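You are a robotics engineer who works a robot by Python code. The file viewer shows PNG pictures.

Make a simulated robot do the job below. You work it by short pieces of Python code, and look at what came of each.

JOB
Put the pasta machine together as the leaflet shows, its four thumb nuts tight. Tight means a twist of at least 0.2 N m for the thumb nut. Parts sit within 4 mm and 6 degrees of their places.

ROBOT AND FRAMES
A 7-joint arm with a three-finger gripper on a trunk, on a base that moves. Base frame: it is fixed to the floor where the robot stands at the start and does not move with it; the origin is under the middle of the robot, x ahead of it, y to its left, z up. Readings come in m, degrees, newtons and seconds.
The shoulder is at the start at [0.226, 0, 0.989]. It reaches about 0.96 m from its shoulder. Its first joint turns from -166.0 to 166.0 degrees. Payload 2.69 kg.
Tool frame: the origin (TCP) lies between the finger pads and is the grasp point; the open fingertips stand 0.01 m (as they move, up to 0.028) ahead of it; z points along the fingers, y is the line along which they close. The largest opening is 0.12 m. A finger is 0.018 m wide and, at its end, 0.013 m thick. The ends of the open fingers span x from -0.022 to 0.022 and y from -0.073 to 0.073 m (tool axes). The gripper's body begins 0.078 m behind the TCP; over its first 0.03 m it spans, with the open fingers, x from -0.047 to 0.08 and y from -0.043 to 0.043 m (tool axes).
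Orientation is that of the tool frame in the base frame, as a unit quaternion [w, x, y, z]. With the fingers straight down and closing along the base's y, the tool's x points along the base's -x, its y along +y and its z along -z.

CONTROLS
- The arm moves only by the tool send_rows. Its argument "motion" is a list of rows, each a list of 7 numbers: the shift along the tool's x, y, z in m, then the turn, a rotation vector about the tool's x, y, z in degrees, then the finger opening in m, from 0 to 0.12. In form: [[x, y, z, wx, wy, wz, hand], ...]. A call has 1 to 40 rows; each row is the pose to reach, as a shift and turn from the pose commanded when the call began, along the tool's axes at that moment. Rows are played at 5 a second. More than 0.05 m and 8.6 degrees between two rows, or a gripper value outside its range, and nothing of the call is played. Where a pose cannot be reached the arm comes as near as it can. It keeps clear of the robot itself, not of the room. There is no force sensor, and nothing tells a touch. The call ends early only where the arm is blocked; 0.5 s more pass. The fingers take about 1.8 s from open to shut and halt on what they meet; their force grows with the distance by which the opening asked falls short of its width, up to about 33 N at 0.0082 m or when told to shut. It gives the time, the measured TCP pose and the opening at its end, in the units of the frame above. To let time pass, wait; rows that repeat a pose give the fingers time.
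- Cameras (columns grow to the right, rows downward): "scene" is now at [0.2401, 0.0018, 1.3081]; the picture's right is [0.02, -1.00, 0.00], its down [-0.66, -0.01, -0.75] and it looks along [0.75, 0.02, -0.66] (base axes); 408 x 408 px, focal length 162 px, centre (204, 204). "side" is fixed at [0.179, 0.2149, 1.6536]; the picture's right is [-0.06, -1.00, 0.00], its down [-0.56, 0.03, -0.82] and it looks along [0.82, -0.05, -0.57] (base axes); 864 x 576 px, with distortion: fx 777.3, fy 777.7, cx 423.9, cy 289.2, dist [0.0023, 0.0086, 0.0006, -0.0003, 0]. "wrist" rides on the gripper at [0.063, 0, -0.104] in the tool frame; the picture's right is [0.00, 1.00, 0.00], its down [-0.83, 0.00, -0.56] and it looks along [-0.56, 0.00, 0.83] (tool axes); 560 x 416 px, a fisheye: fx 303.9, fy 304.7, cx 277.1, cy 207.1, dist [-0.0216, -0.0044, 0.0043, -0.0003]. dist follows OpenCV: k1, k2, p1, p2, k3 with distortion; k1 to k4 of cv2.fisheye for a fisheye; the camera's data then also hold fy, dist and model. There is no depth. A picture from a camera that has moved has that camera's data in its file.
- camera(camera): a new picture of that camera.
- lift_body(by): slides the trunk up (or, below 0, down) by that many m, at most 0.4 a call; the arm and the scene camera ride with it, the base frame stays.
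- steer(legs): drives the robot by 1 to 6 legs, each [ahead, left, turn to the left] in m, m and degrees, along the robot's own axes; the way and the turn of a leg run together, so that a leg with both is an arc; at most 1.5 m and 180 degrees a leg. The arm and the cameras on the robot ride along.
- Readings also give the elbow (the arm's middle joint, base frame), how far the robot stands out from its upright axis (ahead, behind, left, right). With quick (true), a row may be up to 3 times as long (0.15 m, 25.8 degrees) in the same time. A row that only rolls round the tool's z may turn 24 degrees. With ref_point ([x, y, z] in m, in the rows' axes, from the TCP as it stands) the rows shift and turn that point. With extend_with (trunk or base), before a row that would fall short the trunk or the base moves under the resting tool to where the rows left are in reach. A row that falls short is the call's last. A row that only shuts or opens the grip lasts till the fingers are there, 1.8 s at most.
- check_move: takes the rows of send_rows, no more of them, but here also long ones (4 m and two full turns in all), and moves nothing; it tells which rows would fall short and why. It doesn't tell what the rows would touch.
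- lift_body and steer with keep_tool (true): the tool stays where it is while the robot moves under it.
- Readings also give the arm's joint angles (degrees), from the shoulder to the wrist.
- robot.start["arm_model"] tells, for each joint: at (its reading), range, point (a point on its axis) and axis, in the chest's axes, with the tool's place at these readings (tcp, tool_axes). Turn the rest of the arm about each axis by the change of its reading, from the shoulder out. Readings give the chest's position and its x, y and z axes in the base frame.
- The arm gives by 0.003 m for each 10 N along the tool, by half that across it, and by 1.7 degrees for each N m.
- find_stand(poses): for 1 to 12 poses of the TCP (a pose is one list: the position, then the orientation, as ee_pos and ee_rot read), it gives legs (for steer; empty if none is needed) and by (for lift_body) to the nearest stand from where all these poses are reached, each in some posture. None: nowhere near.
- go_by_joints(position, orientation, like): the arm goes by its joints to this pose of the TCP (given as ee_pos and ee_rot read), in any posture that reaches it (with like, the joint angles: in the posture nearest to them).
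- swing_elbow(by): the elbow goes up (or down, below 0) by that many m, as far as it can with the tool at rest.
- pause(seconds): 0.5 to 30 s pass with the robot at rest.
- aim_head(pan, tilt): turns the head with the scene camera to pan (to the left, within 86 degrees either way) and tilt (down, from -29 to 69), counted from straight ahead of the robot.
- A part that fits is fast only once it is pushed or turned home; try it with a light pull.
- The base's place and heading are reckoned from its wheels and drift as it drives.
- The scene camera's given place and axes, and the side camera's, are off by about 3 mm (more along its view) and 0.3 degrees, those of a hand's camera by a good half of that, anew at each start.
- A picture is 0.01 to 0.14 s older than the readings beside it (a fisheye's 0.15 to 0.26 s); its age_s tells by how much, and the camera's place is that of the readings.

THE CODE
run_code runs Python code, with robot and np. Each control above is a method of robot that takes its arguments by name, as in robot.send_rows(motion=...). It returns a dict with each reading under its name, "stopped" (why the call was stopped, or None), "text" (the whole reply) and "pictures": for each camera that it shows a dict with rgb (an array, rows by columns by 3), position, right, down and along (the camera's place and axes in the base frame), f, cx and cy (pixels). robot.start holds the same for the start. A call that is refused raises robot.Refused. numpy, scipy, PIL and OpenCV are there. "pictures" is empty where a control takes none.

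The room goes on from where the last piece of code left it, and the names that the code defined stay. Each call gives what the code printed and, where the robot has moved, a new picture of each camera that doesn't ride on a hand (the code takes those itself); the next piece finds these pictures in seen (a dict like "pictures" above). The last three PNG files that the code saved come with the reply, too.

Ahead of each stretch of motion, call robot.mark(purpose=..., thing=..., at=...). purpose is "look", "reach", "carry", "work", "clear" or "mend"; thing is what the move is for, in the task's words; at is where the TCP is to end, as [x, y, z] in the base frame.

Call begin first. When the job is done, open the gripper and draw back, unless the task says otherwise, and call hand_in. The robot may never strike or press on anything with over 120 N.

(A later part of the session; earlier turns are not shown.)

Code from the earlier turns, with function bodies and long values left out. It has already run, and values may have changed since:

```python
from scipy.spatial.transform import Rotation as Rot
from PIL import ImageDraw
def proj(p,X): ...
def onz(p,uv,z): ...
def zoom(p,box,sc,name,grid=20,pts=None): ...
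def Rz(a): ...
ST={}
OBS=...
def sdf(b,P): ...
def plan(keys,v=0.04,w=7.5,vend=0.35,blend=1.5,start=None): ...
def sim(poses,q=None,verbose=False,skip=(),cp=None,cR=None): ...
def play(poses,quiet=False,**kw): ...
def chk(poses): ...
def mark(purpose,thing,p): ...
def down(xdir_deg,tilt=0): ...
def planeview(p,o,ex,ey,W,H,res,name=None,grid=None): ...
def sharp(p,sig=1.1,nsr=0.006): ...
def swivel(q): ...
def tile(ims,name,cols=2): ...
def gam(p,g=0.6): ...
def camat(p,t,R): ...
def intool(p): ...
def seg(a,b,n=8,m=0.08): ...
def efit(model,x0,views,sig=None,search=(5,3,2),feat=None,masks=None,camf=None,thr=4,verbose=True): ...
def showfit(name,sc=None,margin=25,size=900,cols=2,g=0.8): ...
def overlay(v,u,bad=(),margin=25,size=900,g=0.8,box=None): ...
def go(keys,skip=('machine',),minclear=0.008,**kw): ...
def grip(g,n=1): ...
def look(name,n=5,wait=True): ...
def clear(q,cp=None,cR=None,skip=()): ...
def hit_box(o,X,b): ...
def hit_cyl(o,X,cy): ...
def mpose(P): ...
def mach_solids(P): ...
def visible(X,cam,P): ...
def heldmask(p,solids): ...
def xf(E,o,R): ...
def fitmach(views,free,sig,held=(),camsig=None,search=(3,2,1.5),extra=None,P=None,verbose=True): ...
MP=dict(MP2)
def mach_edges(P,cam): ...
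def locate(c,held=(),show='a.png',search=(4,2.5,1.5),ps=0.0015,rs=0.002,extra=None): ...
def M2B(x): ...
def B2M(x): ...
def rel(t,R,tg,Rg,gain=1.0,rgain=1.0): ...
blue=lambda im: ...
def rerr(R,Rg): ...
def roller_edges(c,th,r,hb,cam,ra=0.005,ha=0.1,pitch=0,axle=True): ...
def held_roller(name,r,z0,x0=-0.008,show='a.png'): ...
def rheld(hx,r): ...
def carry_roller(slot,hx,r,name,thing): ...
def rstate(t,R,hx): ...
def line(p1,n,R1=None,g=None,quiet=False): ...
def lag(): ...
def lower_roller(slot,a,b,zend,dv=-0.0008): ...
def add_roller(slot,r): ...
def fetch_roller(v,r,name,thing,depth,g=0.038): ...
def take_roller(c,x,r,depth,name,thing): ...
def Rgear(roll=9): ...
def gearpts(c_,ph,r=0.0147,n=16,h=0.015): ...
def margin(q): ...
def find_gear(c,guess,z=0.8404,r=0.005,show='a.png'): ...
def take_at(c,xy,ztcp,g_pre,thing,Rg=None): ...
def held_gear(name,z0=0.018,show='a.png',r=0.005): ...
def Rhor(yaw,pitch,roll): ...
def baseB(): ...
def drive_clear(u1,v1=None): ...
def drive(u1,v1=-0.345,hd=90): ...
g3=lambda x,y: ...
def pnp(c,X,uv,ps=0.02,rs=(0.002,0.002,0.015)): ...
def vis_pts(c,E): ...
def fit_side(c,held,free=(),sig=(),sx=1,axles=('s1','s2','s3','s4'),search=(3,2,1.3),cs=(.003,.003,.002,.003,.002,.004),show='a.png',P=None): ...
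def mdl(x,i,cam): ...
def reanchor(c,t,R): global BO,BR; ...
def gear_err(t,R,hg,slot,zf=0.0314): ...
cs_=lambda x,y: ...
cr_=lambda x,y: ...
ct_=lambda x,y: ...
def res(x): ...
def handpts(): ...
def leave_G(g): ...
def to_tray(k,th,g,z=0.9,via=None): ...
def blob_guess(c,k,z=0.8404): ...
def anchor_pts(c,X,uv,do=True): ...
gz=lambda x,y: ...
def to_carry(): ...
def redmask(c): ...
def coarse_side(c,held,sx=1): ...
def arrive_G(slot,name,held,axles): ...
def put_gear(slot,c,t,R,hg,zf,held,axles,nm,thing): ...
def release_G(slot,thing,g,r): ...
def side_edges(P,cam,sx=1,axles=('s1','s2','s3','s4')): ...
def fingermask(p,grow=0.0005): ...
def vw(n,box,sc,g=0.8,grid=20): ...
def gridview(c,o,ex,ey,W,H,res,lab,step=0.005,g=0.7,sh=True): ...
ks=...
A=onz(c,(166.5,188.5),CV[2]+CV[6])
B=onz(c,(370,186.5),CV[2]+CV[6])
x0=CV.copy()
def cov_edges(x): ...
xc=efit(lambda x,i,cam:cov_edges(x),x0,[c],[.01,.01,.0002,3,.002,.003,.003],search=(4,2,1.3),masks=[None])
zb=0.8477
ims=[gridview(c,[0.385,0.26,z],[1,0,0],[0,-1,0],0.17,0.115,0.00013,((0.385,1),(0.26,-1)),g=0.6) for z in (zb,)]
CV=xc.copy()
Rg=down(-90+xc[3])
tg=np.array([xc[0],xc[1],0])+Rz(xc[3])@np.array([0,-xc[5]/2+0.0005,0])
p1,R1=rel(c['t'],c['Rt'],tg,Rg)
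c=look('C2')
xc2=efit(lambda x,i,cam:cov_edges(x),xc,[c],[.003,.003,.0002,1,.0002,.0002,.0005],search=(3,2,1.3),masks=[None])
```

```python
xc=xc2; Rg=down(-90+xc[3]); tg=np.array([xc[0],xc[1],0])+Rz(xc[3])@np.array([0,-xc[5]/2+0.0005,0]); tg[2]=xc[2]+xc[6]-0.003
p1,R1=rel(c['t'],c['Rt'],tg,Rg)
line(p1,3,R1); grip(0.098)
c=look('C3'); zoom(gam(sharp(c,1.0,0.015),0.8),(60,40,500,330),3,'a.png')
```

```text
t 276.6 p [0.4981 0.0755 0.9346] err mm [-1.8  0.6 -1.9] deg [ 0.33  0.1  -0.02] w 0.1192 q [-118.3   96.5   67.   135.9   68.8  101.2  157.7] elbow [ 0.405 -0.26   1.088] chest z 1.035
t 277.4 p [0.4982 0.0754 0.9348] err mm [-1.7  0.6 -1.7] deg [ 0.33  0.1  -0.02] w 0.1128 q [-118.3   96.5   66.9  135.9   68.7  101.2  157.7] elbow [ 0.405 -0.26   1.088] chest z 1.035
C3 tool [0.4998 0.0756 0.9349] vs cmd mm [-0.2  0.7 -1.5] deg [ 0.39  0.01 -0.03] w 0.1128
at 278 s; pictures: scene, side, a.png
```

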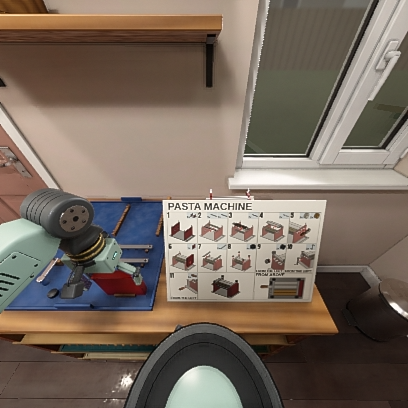

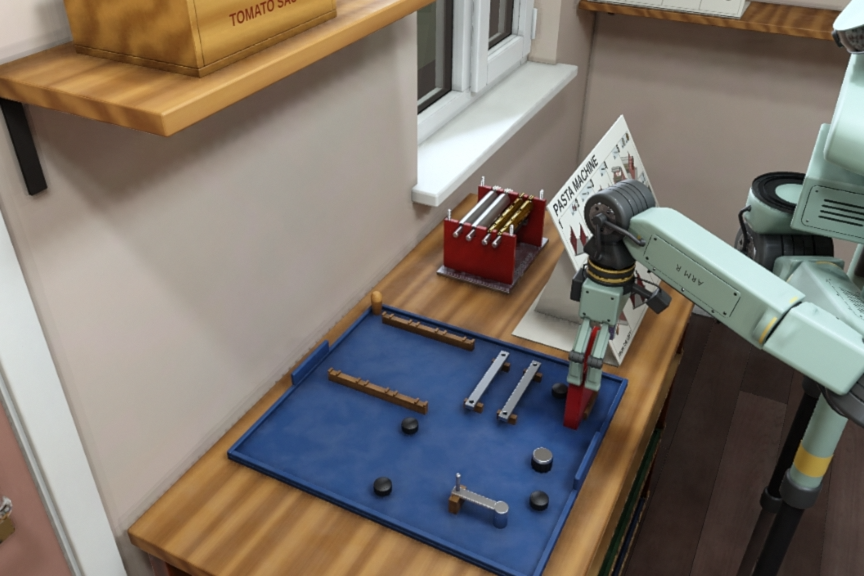

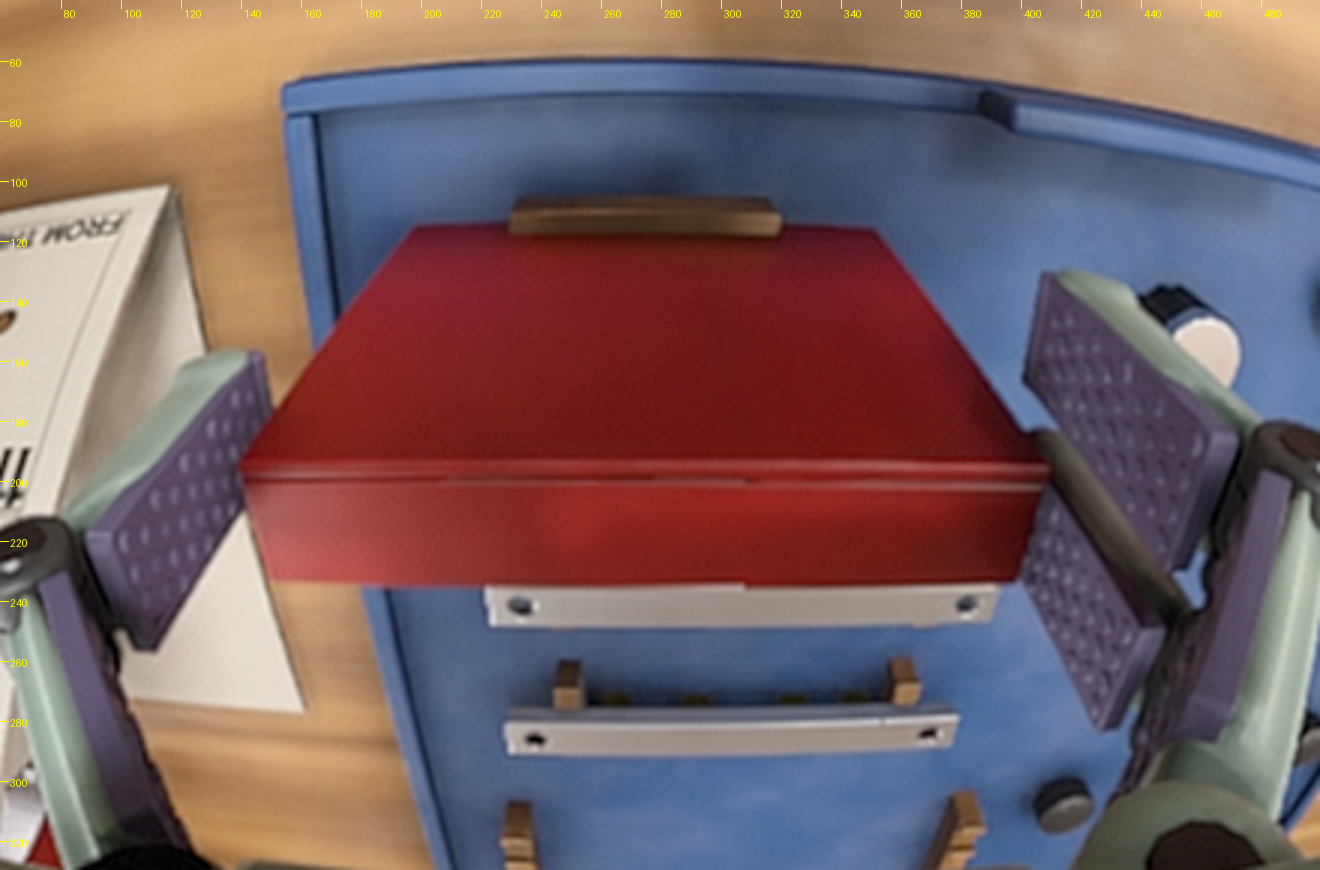

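```python
def held_cover(name,x0=None,show='a.png',sig=None):
    # in tool axes: x: centre of top (x,y,z), rotvec(3), len, depth, height ; closed side towards +x
    def model(x,i,cam):
        a,b,h=x[6]/2,x[7]/2,x[8]
        E=[seg([-b,-a,0],[-b,a,0],18,.1),seg([b,-a,0],[b,-a,h],16,.05)[3:],seg([b,a,0],[b,a,h],16,.05)[3:],seg([b,-a,h],[b,a,h],18,.05),seg([-b,-a,0],[b,-a,0],5,.2),seg([-b,a,0],[b,a,0],5,.2)]
        return xf(np.vstack(E),x[:3],Rot.from_rotvec(x[3:6]).as_matrix())
    x0=np.array([-0.0105,0,-0.0035,0,0,0,0.1122,0.021,0.1121]) if x0 is None else x0
    x=efit(model,x0,[intool(name)],[.002,.002,.001,.02,.02,.02,.0002,.0002,.0002] if sig is None else sig,search=(3,2,1.3),masks=[None])
    if show: showfit(show,margin=30,size=1100)
    return x
hc=held_cover('C3')
def held_clear(ps,P,skip=('cover',),rad=0.0):
    best=(9,'')
    for i,(p_,R_,g_) in enumerate(ps):
        X=p_+P@R_.T
        for k,b in OBS.items():
            if k in skip: continue
            d=sdf(b,X).min()-rad
            if d<best[0]: best=(round(float(d),3),k,i)
    return best
CP=np.array([[x,y,z] for x in (-0.021,0,0.022) for y in np.linspace(-0.075,0.075,7) for z in np.linspace(0,0.109,6)])
p0=ST['pc']
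ks=[(p0+[0,0,0.05],None,None,0.6),([0.495,0.2,1.05],down(-55),None),([0.515,0.36,1.075],down(0),None)]
ps=plan(ks); print(sim(ps,skip=('cover',),verbose=True)); print(held_clear(ps[2:],CP)); print(chk(ps))
```

```text
n 59 med px 0.14 x [-0.0108  0.0003 -0.0029  0.0079 -0.0028  0.0048  0.1122  0.0208  0.1121] sd [0.0002 0.0001 0.0002 0.002  0.0021 0.0017 0.0002 0.0002 0.0002]
0 [0.5   0.075 0.938] [-118.   97.   66.  136.   68.  102.  158.] 0.0 (0.107, 'hand-leaf') [ 0.4  -0.26  1.09]
1 [0.5   0.075 0.952] [-118.   98.   65.  135.   66.  102.  158.] 0.0 (0.112, 'hand-leaf') [ 0.4  -0.26  1.1 ]
2 [0.5   0.076 0.974] [-117.  100.   62.  133.   63.  104.  157.] 0.0 (0.119, 'hand-leaf') [ 0.4  -0.26  1.11]
3 [0.499 0.09  0.993] [-115.  102.   61.  129.   61.  104.  154.] 0.0 (0.117, 'hand-leaf') [ 0.4  -0.24  1.13]
4 [0.498 0.116 1.007] [-112.  106.   62.  125.   60.  102.  147.] 0.0 (0.108, 'hand-leaf') [ 0.4  -0.22  1.15]
5 [0.497 0.143 1.021] [-108.  110.   64.  120.   59.  101.  140.] 0.0 (0.101, 'hand-leaf') [ 0.4  -0.19  1.17]
6 [0.496 0.17  1.035] [-104.  113.   66.  115.   58.  100.  134.] 0.0 (0.096, 'hand-leaf') [ 0.41 -0.17  1.19]
7 [0.496 0.196 1.047] [-100.  116.   68.  110.   58.   99.  127.] 0.0 (0.092, 'hand-leaf') [ 0.41 -0.15  1.21]
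8 [0.497 0.217 1.053] [-97. 118.  70. 107.  57.  98. 122.] 0.0 (0.093, 'hand-leaf') [ 0.42 -0.13  1.22]
9 [0.5   0.239 1.056] [-94. 120.  73. 103.  56.  97. 115.] 0.0 (0.092, 'hand-leaf') [ 0.43 -0.11  1.23]
10 [0.503 0.261 1.059] [-90. 122.  76. 100.  56.  96. 108.] 0.0 (0.086, 'wrist-shelf') [ 0.43 -0.09  1.24]
11 [0.505 0.282 1.063] [-86. 124.  79.  96.  55.  96. 102.] 0.0 (0.068, 'wrist-shelf') [ 0.44 -0.07  1.24]
12 [0.508 0.304 1.066] [-82. 124.  81.  92.  56.  97.  94.] 0.0 (0.052, 'wrist-shelf') [ 0.44 -0.05  1.24]
13 [0.511 0.325 1.07 ] [-78. 124.  83.  87.  56.  97.  87.] 0.0 (0.038, 'wrist-shelf') [ 0.45 -0.03  1.24]
14 [0.513 0.346 1.073] [-74. 124.  85.  83.  57.  98.  81.] 0.0 (0.028, 'wrist-shelf') [ 0.46 -0.    1.24]
15 [0.515 0.358 1.075] [-71. 124.  86.  80.  57.  98.  77.] 0.0 (0.025, 'wrist-shelf') [0.46 0.01 1.24]
16 [0.515 0.36  1.075] [-71. 124.  87.  80.  57.  98.  77.] 0.0 (0.025, 'wrist-shelf') [0.46 0.01 1.24]
(array([-70.669 , 124.    ,  86.6009,  79.7995,  56.798 ,  98.476 ,  76.9392]), np.float64(0.0), (0.025, 'wrist-shelf', 15))
(0.043, 'bench', 0)
every row is in reach
at 278 s; pictures: scene, side, a.png
```

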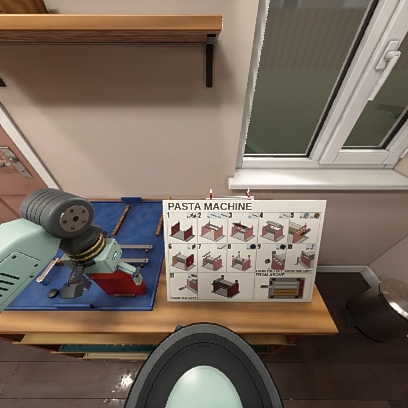

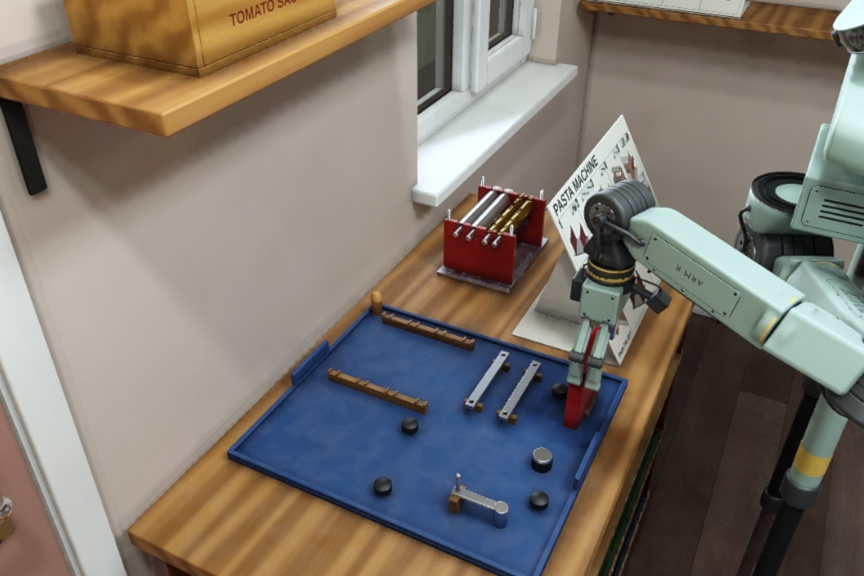

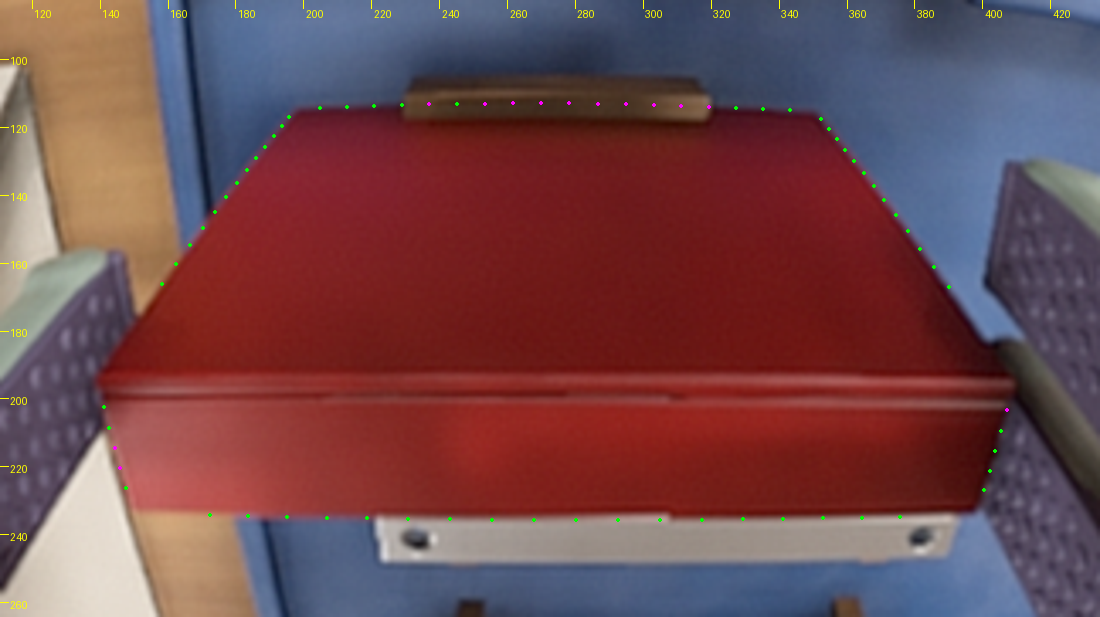

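```python
A=Rz(-0.6); pv=np.array([0.4996,0.0867,0]); reanchor(c,A@(c['t']-pv)+np.array([0.500,0.0968,0]),A@c['Rt'])
OBS.pop('cover')
mark('carry','cover',M2B([0.1078,0,0.004]))
p0=ST['pc']
ks=[(p0+[0,0,0.05],None,None,0.6),([0.495,0.2,1.05],down(-55),None),([0.515,0.36,1.072],down(0),None)]
if go(ks,skip=()):
    print(swivel(ST['q'])); look('C4',wait=False); hc=held_cover('C4',hc)
    drive(0.92,-0.345); print(swivel(ST['q']))
```

```text
re-anchored by [ 0.3 10.1 -0. ] -0.6
rows 17 clear (0.028, 'wrist-shelf', 15) | t 281.8 p [0.5136 0.3602 1.0709] err mm [-1.4  0.2 -1.1] deg [ 0.14 -0.09  0.14] w 0.1128 q [-71.5 115.7  77.1  82.   65.4 104.9  72.2] elbow [0.44  0.021 1.201] chest z 1.037
81.41811310736635
C4 tool [0.5143 0.3602 1.0707] vs cmd mm [-0.7  0.2 -1.3] deg [ 0.11 -0.09  0.08] w 0.1128
n 71 med px 0.12 x [-0.0108  0.0002 -0.0029  0.0047 -0.0045  0.0059  0.1122  0.0208  0.1121] sd [0.0002 0.0001 0.0002 0.0018 0.0018 0.0015 0.0002 0.0001 0.0002]
drive clearance (0.028, 'wrist-shelf')
None base [ 0.9229 -0.3422  1.0369] 90.07
t 283.7 p [0.6983 0.3565 1.0723] err mm [0. 0. 0.] deg [0. 0. 0.] w 0.1128 q [-71.5 115.7  77.1  82.1  65.4 104.9  72.2] elbow [0.631 0.016 1.2  ] chest z 1.037
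81.3925492731254
at 284 s; pictures: scene, side, a.png
```

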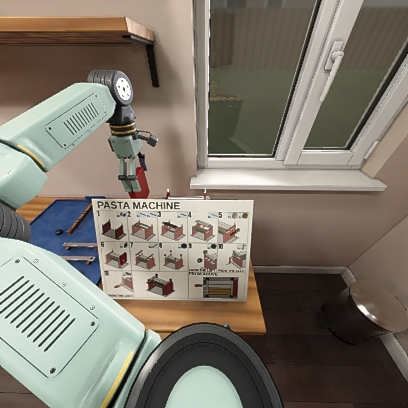

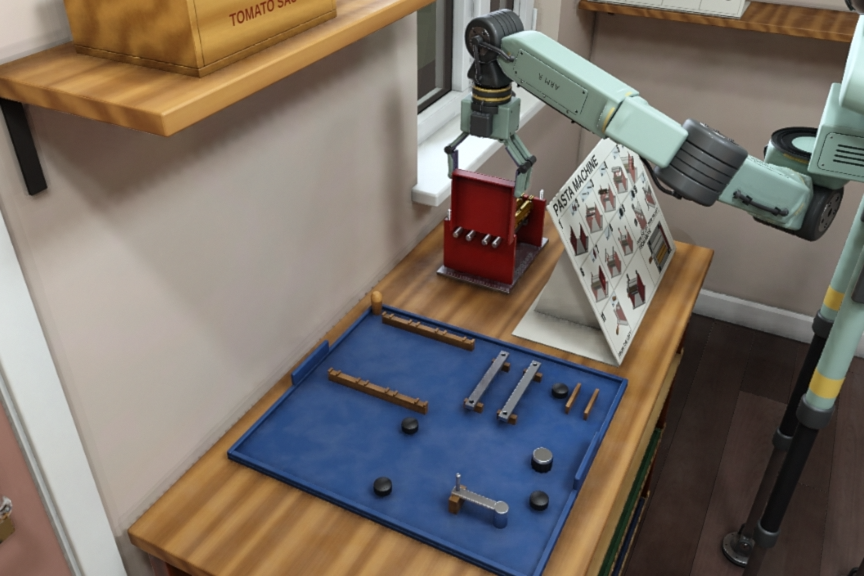

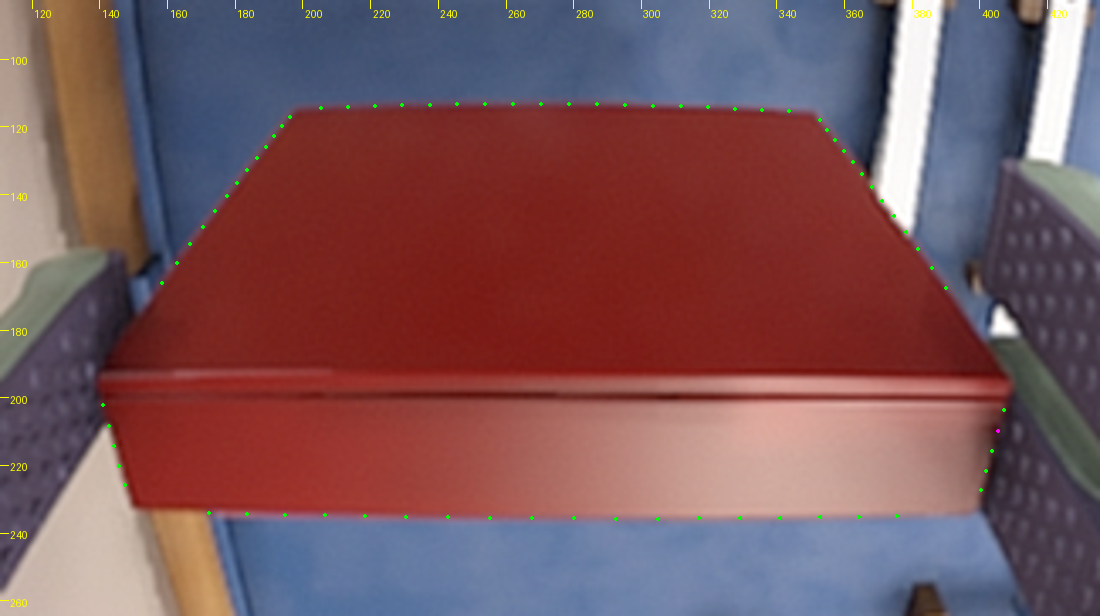

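```python
ks=[([0.76,0.38,1.08],down(0),None),([0.90,0.389,1.08],None,None),([0.9485,0.389,1.075],None,None),([0.9485,0.389,1.058],None,None,0.6)]
ps=plan(ks); print(held_clear(ps,CP))
go(ks,skip=()); print(swivel(ST['q']))
c=look('C5'); zoom(gam(sharp(c,1.0,0.015),0.7),(60,0,500,330),3,'b.png')
HC=[('box',[-0.0215,-0.0565,-0.003],[0.0005,0.0565,0.1095])]
o,Rm=mpose(MP); E=mach_edges(MP,Rm.T@(c['position']-o)); overlay(c,proj(c,xf(E,o,Rm)[:,:3]),box=(100,40,460,330),size=1200).save('a.png')
```

```text
(0.005, 'machine', 8)
rows 11 clear (0.021, 'wrist-shelf', 2) | t 286.9 p [0.9461 0.3879 1.0602] err mm [-2.4 -1.1  2.2] deg [ 0.03 -0.11  0.03] w 0.1128 q [-46.8 117.5  78.4  87.5  62.4 101.4  43.7] elbow [0.718 0.124 1.209] chest z 1.036
77.64427898837042
C5 tool [0.9463 0.3882 1.0598] vs cmd mm [-2.2 -0.8  1.8] deg [ 0.04 -0.03 -0.2 ] w 0.1128
at 287 s; pictures: scene, side, b.png, a.png
```

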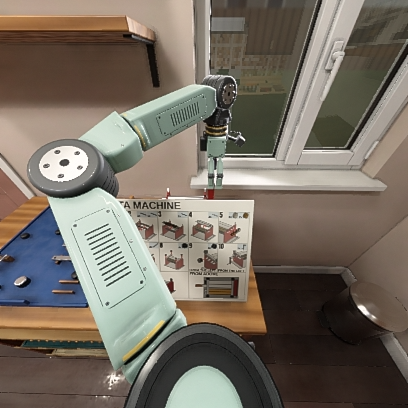

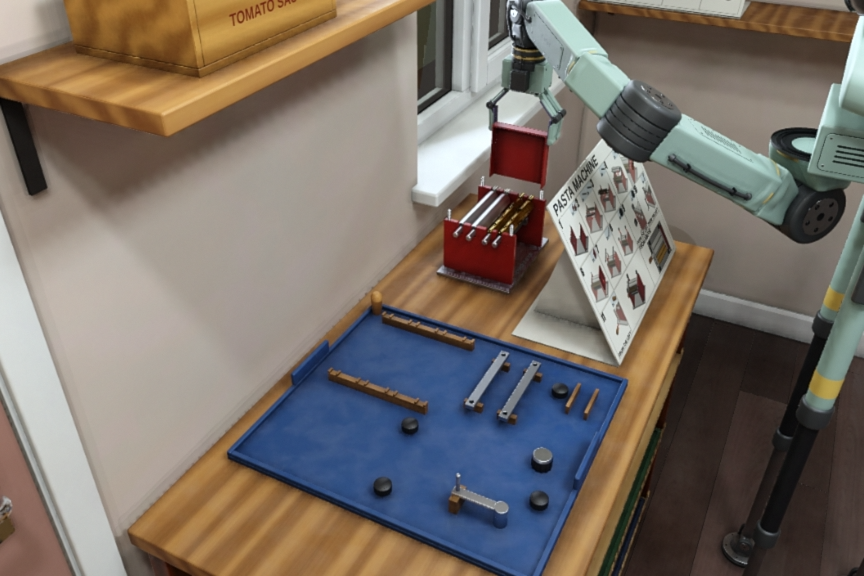

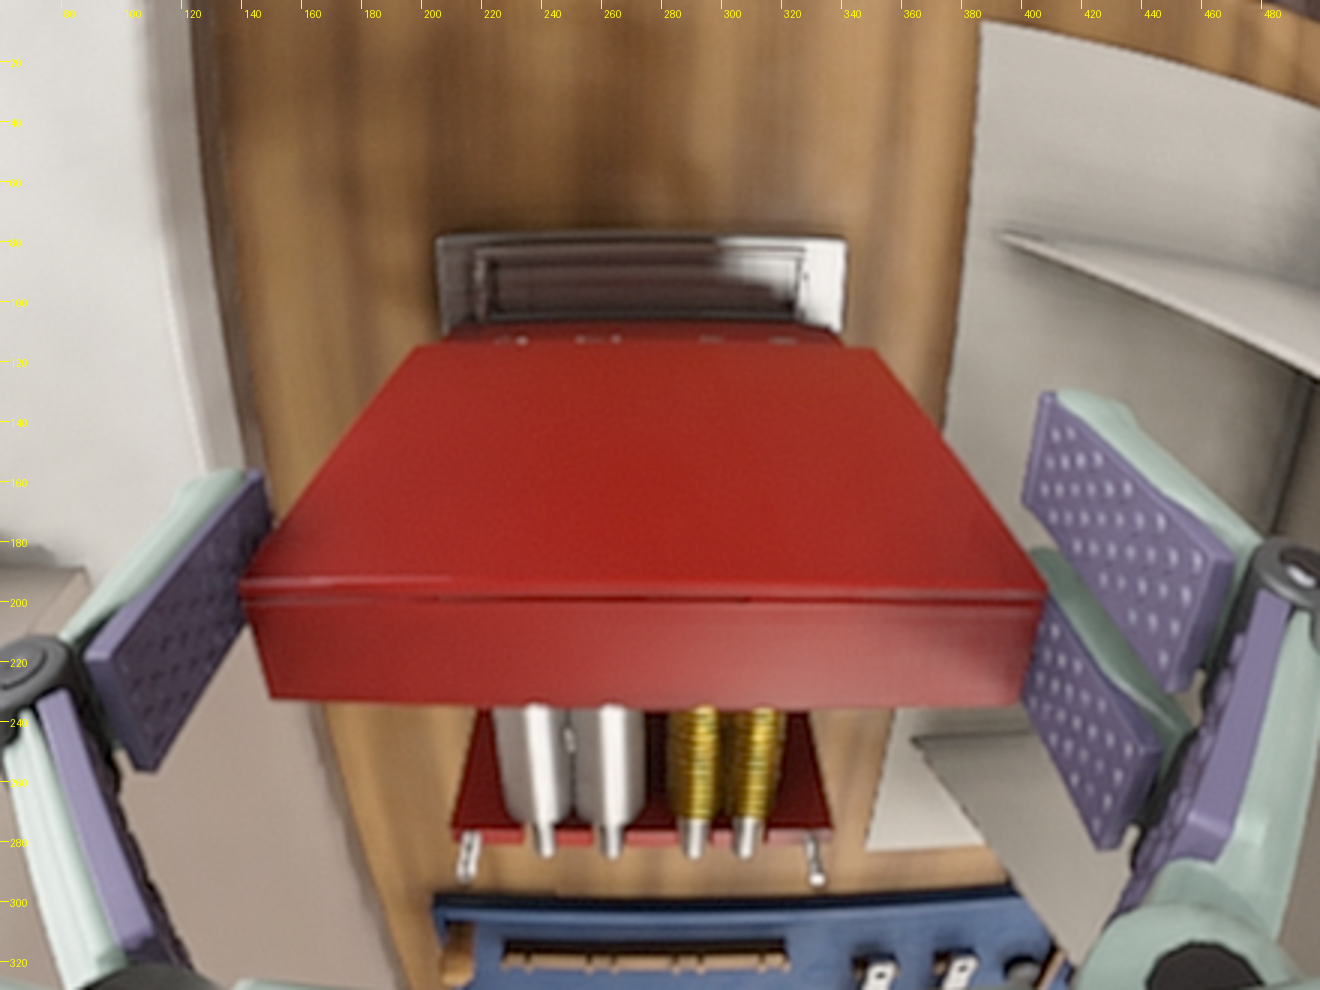

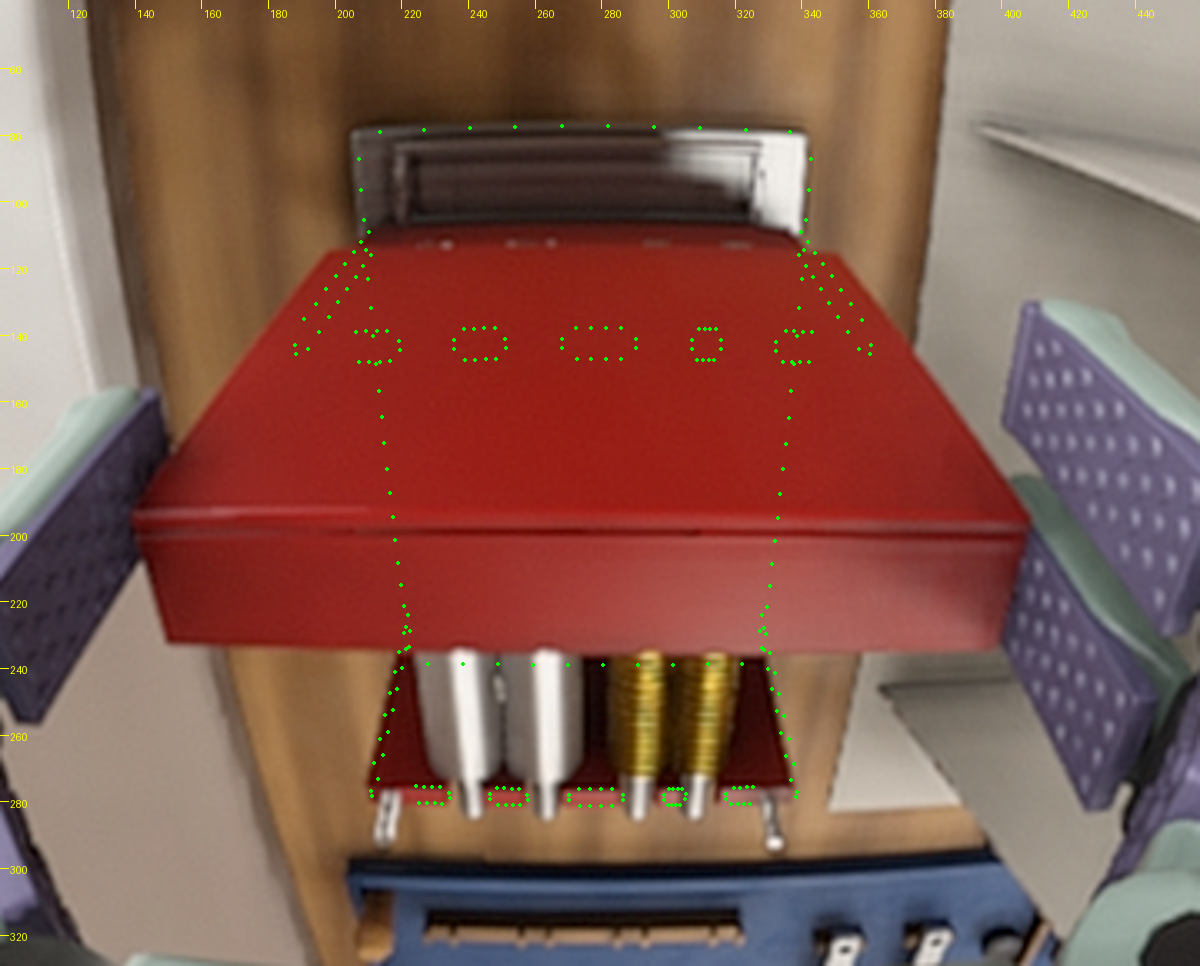

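```python
t,R=locate(c,HC,show='a.png',search=(3,2,1.3),ps=0.002,rs=0.003); cc=camat(c,t,R)
ims=[gridview(cc,M2B([0.125,0.085,z]),[0,-1,0],[-1,0,0],0.17,0.055,0.00012,((0.085,-1),(0.125,-1)),g=0.7) for z in (-MP['H']+0.006,-MP['H'])]
tile(ims,'b.png',1); print(B2M(cc['position']))
hc=held_cover('C5',hc,show=None)
def cover_state(t,R,hc):
    Rc_=R@Rot.from_rotvec(hc[3:6]).as_matrix(); top=t+R@hc[:3]; bot=top+Rc_[:,2]*hc[8]
    print('cover top',(B2M(top)*1000).round(1),'bottom',(B2M(bot)*1000).round(1),'rot err',rerr(Rc_,down(MP['yaw']))); return B2M(top),B2M(bot),Rc_
cover_state(t,R,hc)
```

```text
locate: n 69 corr mm [ 0.9 -1.4 -0.1] deg [-0.14  0.01 -0.1 ] tool in frame [ 0.1096 -0.0021  0.1256]
[ 0.1698 -0.0031  0.2287]
n 71 med px 0.14 x [-0.011   0.0003 -0.0029  0.0036  0.0012  0.0073  0.1121  0.0207  0.1122] sd [0.0002 0.0001 0.0002 0.0019 0.0018 0.0016 0.0002 0.0001 0.0002]
cover top [ 98.6  -2.3 128.5] bottom [98.8 -2.1 16.3] rot err [ 0.1  -0.09 -0.69]
at 287 s; pictures: a.png, b.png
```

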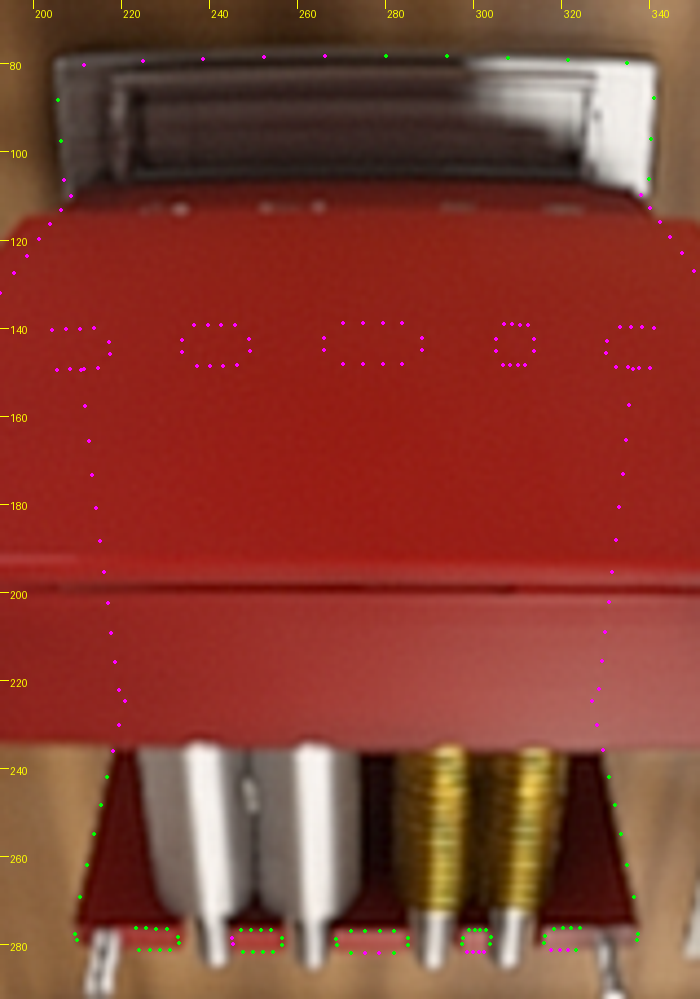

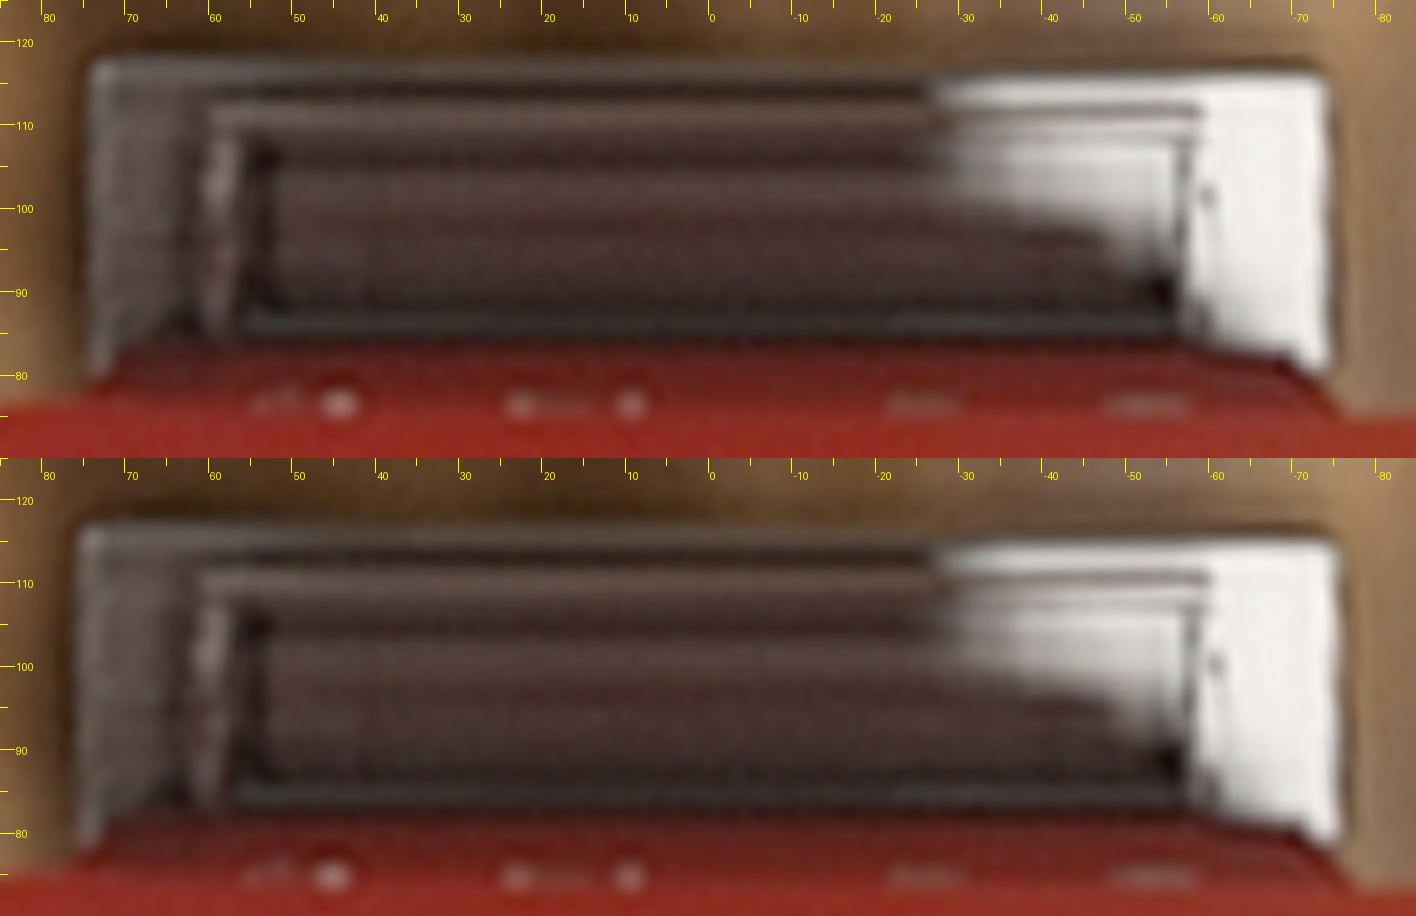

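```python
reanchor(c,t,R)
p0=ST['pc']; R1=Rz(0.4)@ST['Rc']
ks=[(p0+[0.0003,0.0023,-0.010],R1,None,0.5),(p0+[0.0003,0.0023,-0.045],None,None,0.6),(p0+[0,0.0023,-0.100],None,None)]
ps=plan(ks,v=0.02,blend=1.0); print(sim(ps)); 
ps1=[q_ for q_ in ps if q_[0][2]>p0[2]-0.05]; play(ps1)
if abs(lag()[2])<0.005: play(ps[len(ps1):])
print(swivel(ST['q']),clear(ST['q'],skip=('machine',)))
c=look('C6'); hc=held_cover('C6',hc,show=None); t,R=locate(c,HC,show=None,search=(3,2,1.3),ps=0.002,rs=0.003); cover_state(t,R,hc)
zoom(gam(sharp(c,1.0,0.015),0.6),(160,60,390,160),6,'a.png',grid=10)
```

```text
re-anchored by [ 0.9 -1.4 -0.1] -0.1
(array([-47.9319, 110.6194,  85.0743,  96.1393,  68.9656,  92.4182,  40.1267]), np.float64(0.0), (0.043, 'fore-leaf', 8))
t 288.7 p [0.9484 0.3879 1.0168] err mm [-1.3 -2.   2. ] deg [-0.09 -0.14  0.1 ] w 0.1128 q [-47.5 114.5  80.9  91.8  64.9  97.5  41.7] elbow [0.706 0.124 1.188] chest z 1.036
t 289.8 p [0.9496 0.3897 0.9604] err mm [ 0.1 -0.2  2.4] deg [ 0.03 -0.11  0.1 ] w 0.1128 q [-48.  110.6  84.6  96.3  68.8  92.7  39.9] elbow [0.696 0.133 1.167] chest z 1.036
77.69976827350735 (0.044, 'fore-leaf')
C6 tool [0.9494 0.3898 0.9603] vs cmd mm [-0.1 -0.1  2.3] deg [ 0.07 -0.03  0.04] w 0.1128
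n 71 med px 0.16 x [-0.0109  0.0003 -0.003   0.0056 -0.0004  0.0085  0.1121  0.0206  0.1123] sd [0.0002 0.0001 0.0002 0.0018 0.0018 0.0015 0.0002 0.0001 0.0002]
locate: n 11 corr mm [ 0.2 -1.3  0.4] deg [-0.08  0.   -0.19] tool in frame [ 0.1119 -0.0004  0.0266]
cover top [101.   -0.8  29.6] bottom [101.   -0.2 -82.6] rot err [ 0.31 -0.01 -0.31]
at 290 s; pictures: scene, side, a.png
```

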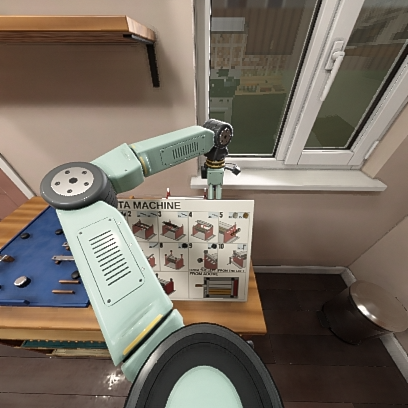

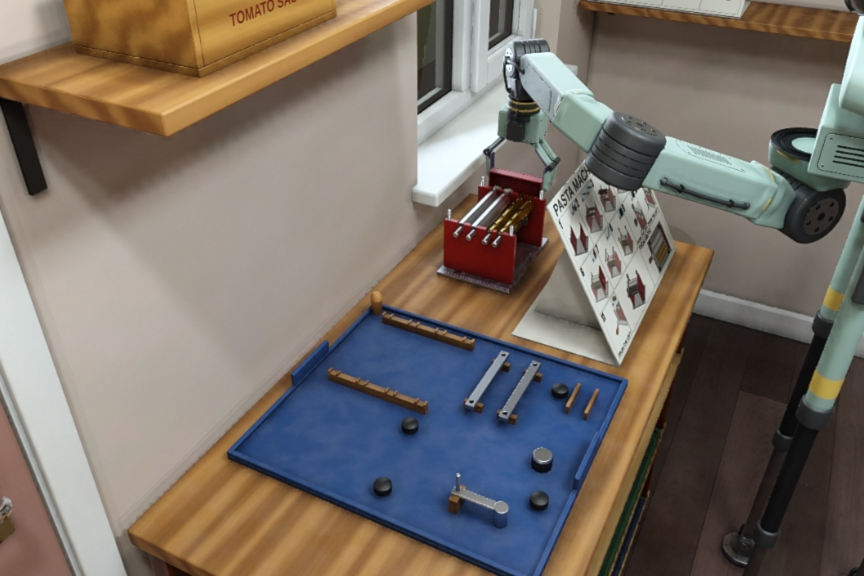

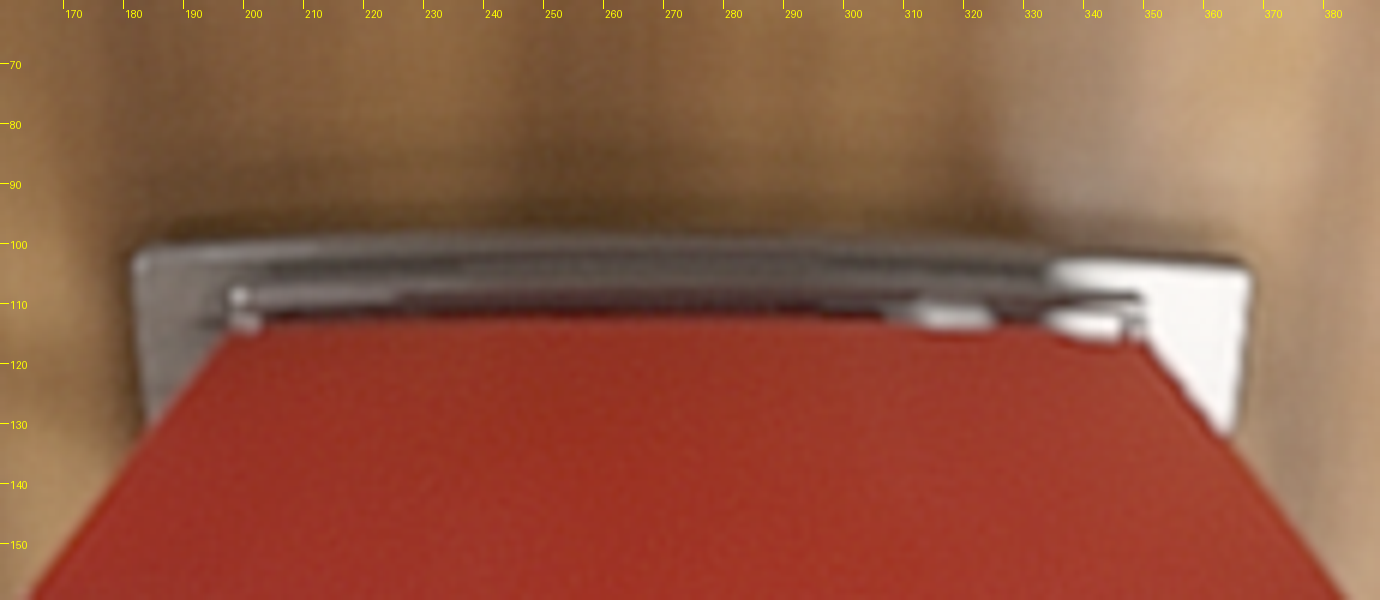

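```python
def rimview(c,t,R,name='a.png'):
    cc=camat(c,t,R); top,bot,Rc_=cover_state(t,R,hc); ims=[]
    for z in (-MP['H']+0.006,bot[2]):
        im=gridview(cc,M2B([0.125,0.085,z]),[0,-1,0],[-1,0,0],0.17,0.035,0.00012,((0.085,-1),(0.125,-1)),g=0.6); d=ImageDraw.Draw(im)
        for sy in (-1,1):
            P_=bot+Rc_@np.array([hc[7]/2,sy*hc[6]/2,0]); X=(0.085-P_[1])/0.00012;Y=(0.125-P_[0])/0.00012; d.ellipse([X-2,Y-2,X+2,Y+2],fill=(0,255,0))
        ims.append(im)
    tile(ims,name,1); return cc
cc=rimview(c,t,R)
for nm,cx in (('C6',cc),):
    im=planeview(cx,M2B([0.125,0.085,-MP['H']+0.006]),[0,-1,0],[-1,0,0],0.17,0.035,0.0002).astype(float).mean(2)
    import matplotlib; matplotlib.use('Agg'); import matplotlib.pyplot as plt
    plt.figure(figsize=(12,6))
    for y0,y1 in ((55,45),(30,10),(-10,-25),(-47,-54),(-63,-70)):
        plt.plot(125-(np.arange(im.shape[0])+.5)*0.2,im[:,int((85-y0)*5):int((85-y1)*5)].mean(1),label=str((y0,y1)))
    plt.legend(); plt.grid(); plt.xticks(range(100,126)); plt.xlim(100,125); plt.savefig('b.png'); plt.close()
```

```text
cover top [101.   -0.8  29.6] bottom [101.   -0.2 -82.6] rot err [ 0.31 -0.01 -0.31]
Traceback (most recent call last):
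  File "code118", line 12, in <module>
    import matplotlib; matplotlib.use('Agg'); import matplotlib.pyplot as plt
    ^^^^^^^^^^^^^^^^^
ModuleNotFoundError: No module named 'matplotlib'
at 290 s; pictures: a.png
```

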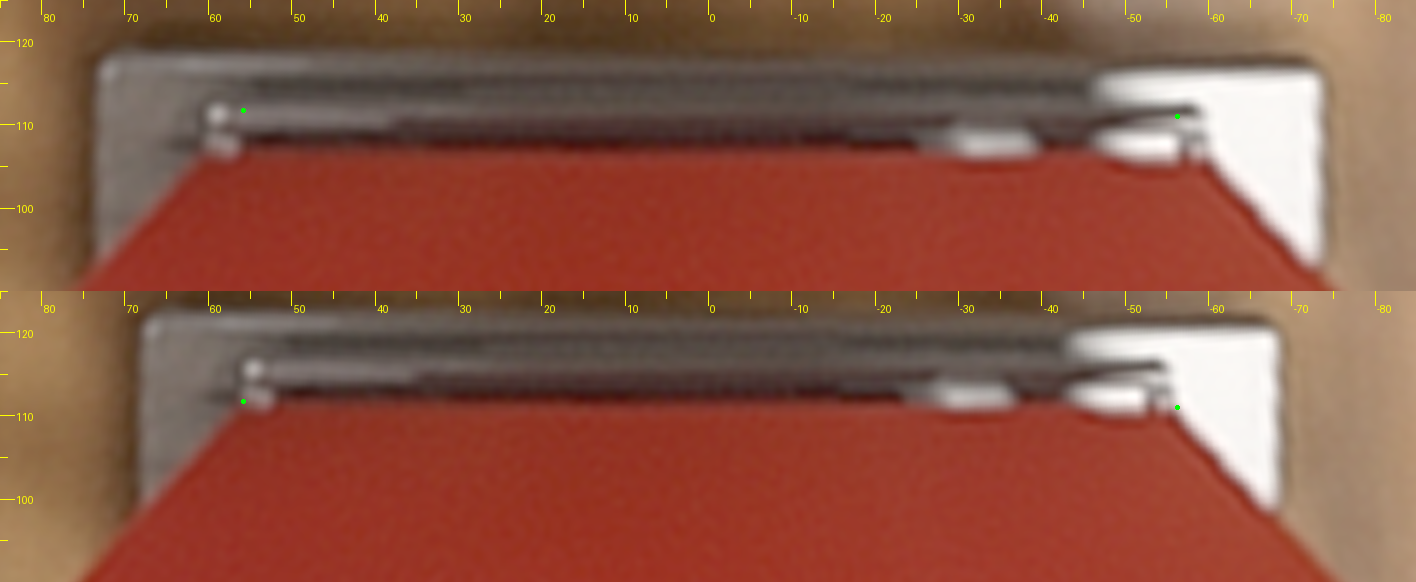

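```python
p0=ST['pc']; R1=Rz(0.3)@ST['Rc']
play([(p0+[-0.0025,0.0002,-0.004],R1,ST['g']),(p0+[-0.0038,0.0003,-0.009],R1,ST['g']),(p0+[-0.0038,0.0003,-0.013],R1,ST['g'])])
c=look('C7'); hc=held_cover('C7',hc,show=None); t,R=locate(c,HC,show=None,search=(3,2,1.3),ps=0.002,rs=0.002); cc=rimview(c,t,R)
```

```text
t 291.2 p [0.9458 0.3888 0.948 ] err mm [ 0.2 -1.4  3. ] deg [ 0.03 -0.11 -0.2 ] w 0.1128 q [-48.5 109.7  85.6  97.1  69.8  91.7  39.9] elbow [0.693 0.132 1.157] chest z 1.036
C7 tool [0.9466 0.389  0.9479] vs cmd mm [ 0.9 -1.2  2.9] deg [ 0.1  -0.06 -0.37] w 0.1128
n 69 med px 0.15 x [-0.011   0.0004 -0.003   0.0053  0.0007  0.0091  0.112   0.0207  0.1123] sd [0.0002 0.0001 0.0002 0.0021 0.0018 0.0017 0.0002 0.0002 0.0002]
locate: n 14 corr mm [-0.4 -0.5 -0.4] deg [-0.02 -0.   -0.06] tool in frame [ 0.1085 -0.0004  0.0134]
cover top [97.5 -0.8 16.4] bottom [ 97.7  -0.1 -95.9] rot err [ 0.38 -0.1  -0.33]
at 292 s; pictures: scene, side, a.png
```

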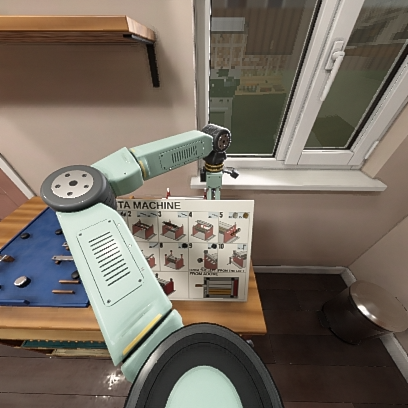

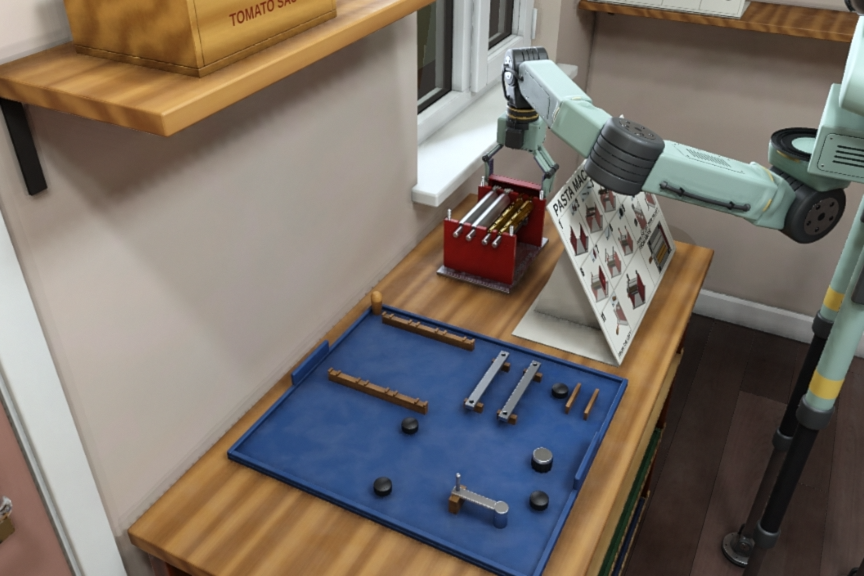

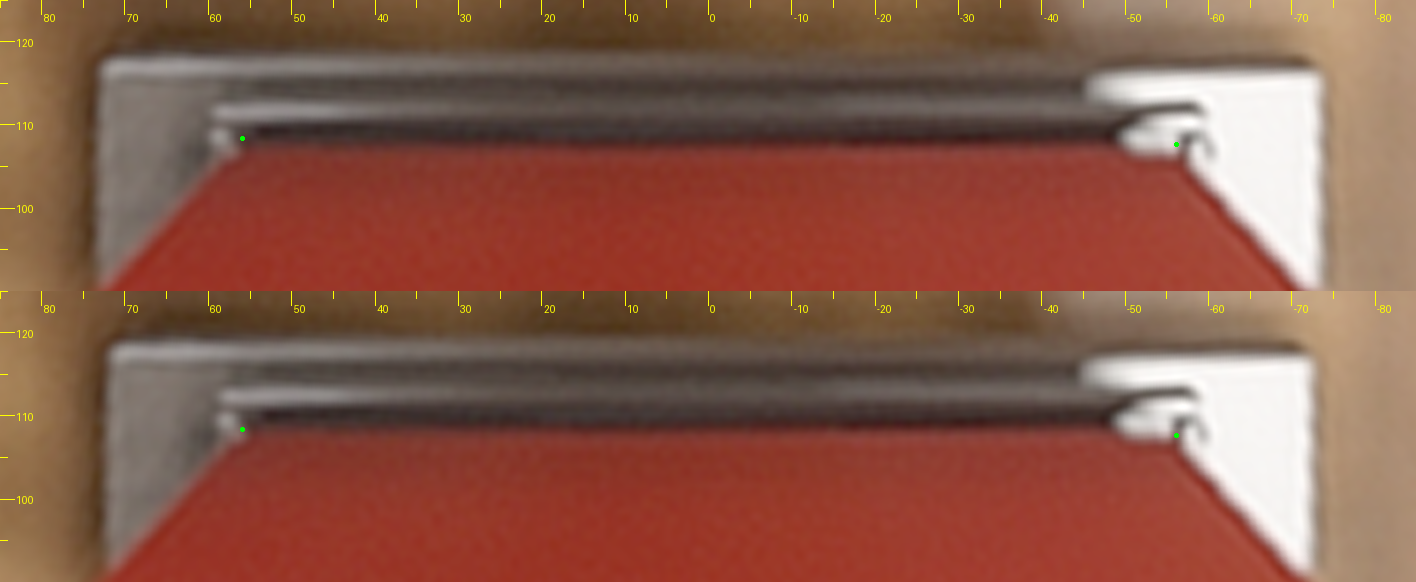

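```python
mark('work','cover',M2B([0.108,0,0.0043]))
p0=ST['pc']; z0=ST['p'][2]; l0=lag()[2]; R1=Rz(0.3)@ST['Rc']
play([(p0+[-0.0005,0,-0.002],R1,ST['g']),(p0+[-0.0005,0,-0.0045],R1,ST['g']),(p0+[-0.0005,0,-0.007],R1,ST['g'])])
print('went',ST['p'][2]-z0,lag()[2]-l0)
if lag()[2]-l0<0.0012:
    line(p0+[-0.0005,0,-0.0105],2); print('went',ST['p'][2]-z0,lag()[2]-l0)
c=look('C8'); hc2=held_cover('C8',hc,show=None); t,R=locate(c,HC,show=None,search=(3,2,1.3),ps=0.002,rs=0.002); cc=rimview(c,t,R)
```

```text
t 292.5 p [0.9435 0.3883 0.9431] err mm [-1.6 -1.9  5.1] deg [0.33 0.08 0.08] w 0.1128 q [-48.7 109.4  85.9  97.8  70.5  91.1  39.1] elbow [0.69 0.13 1.16] chest z 1.036
went -0.005199999999999982 0.0018000000000000238
C8 tool [0.9441 0.3891 0.9428] vs cmd mm [-1.  -1.1  4.8] deg [ 0.42  0.08 -0.17] w 0.1128
n 62 med px 0.12 x [-0.0108  0.0003 -0.0033  0.008  -0.0016  0.0036  0.112   0.0207  0.1124] sd [0.0002 0.0001 0.0002 0.0021 0.0018 0.0017 0.0002 0.0002 0.0002]
locate: n 9 corr mm [ 1.  -1.   0.4] deg [-0.02 -0.01 -0.07] tool in frame [ 0.1075 -0.0008  0.0091]
cover top [96.5 -1.3 12.1] bottom [  96.4    0.1 -100.2] rot err [0.7  0.04 0.16]
at 293 s; pictures: scene, side, a.png
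```

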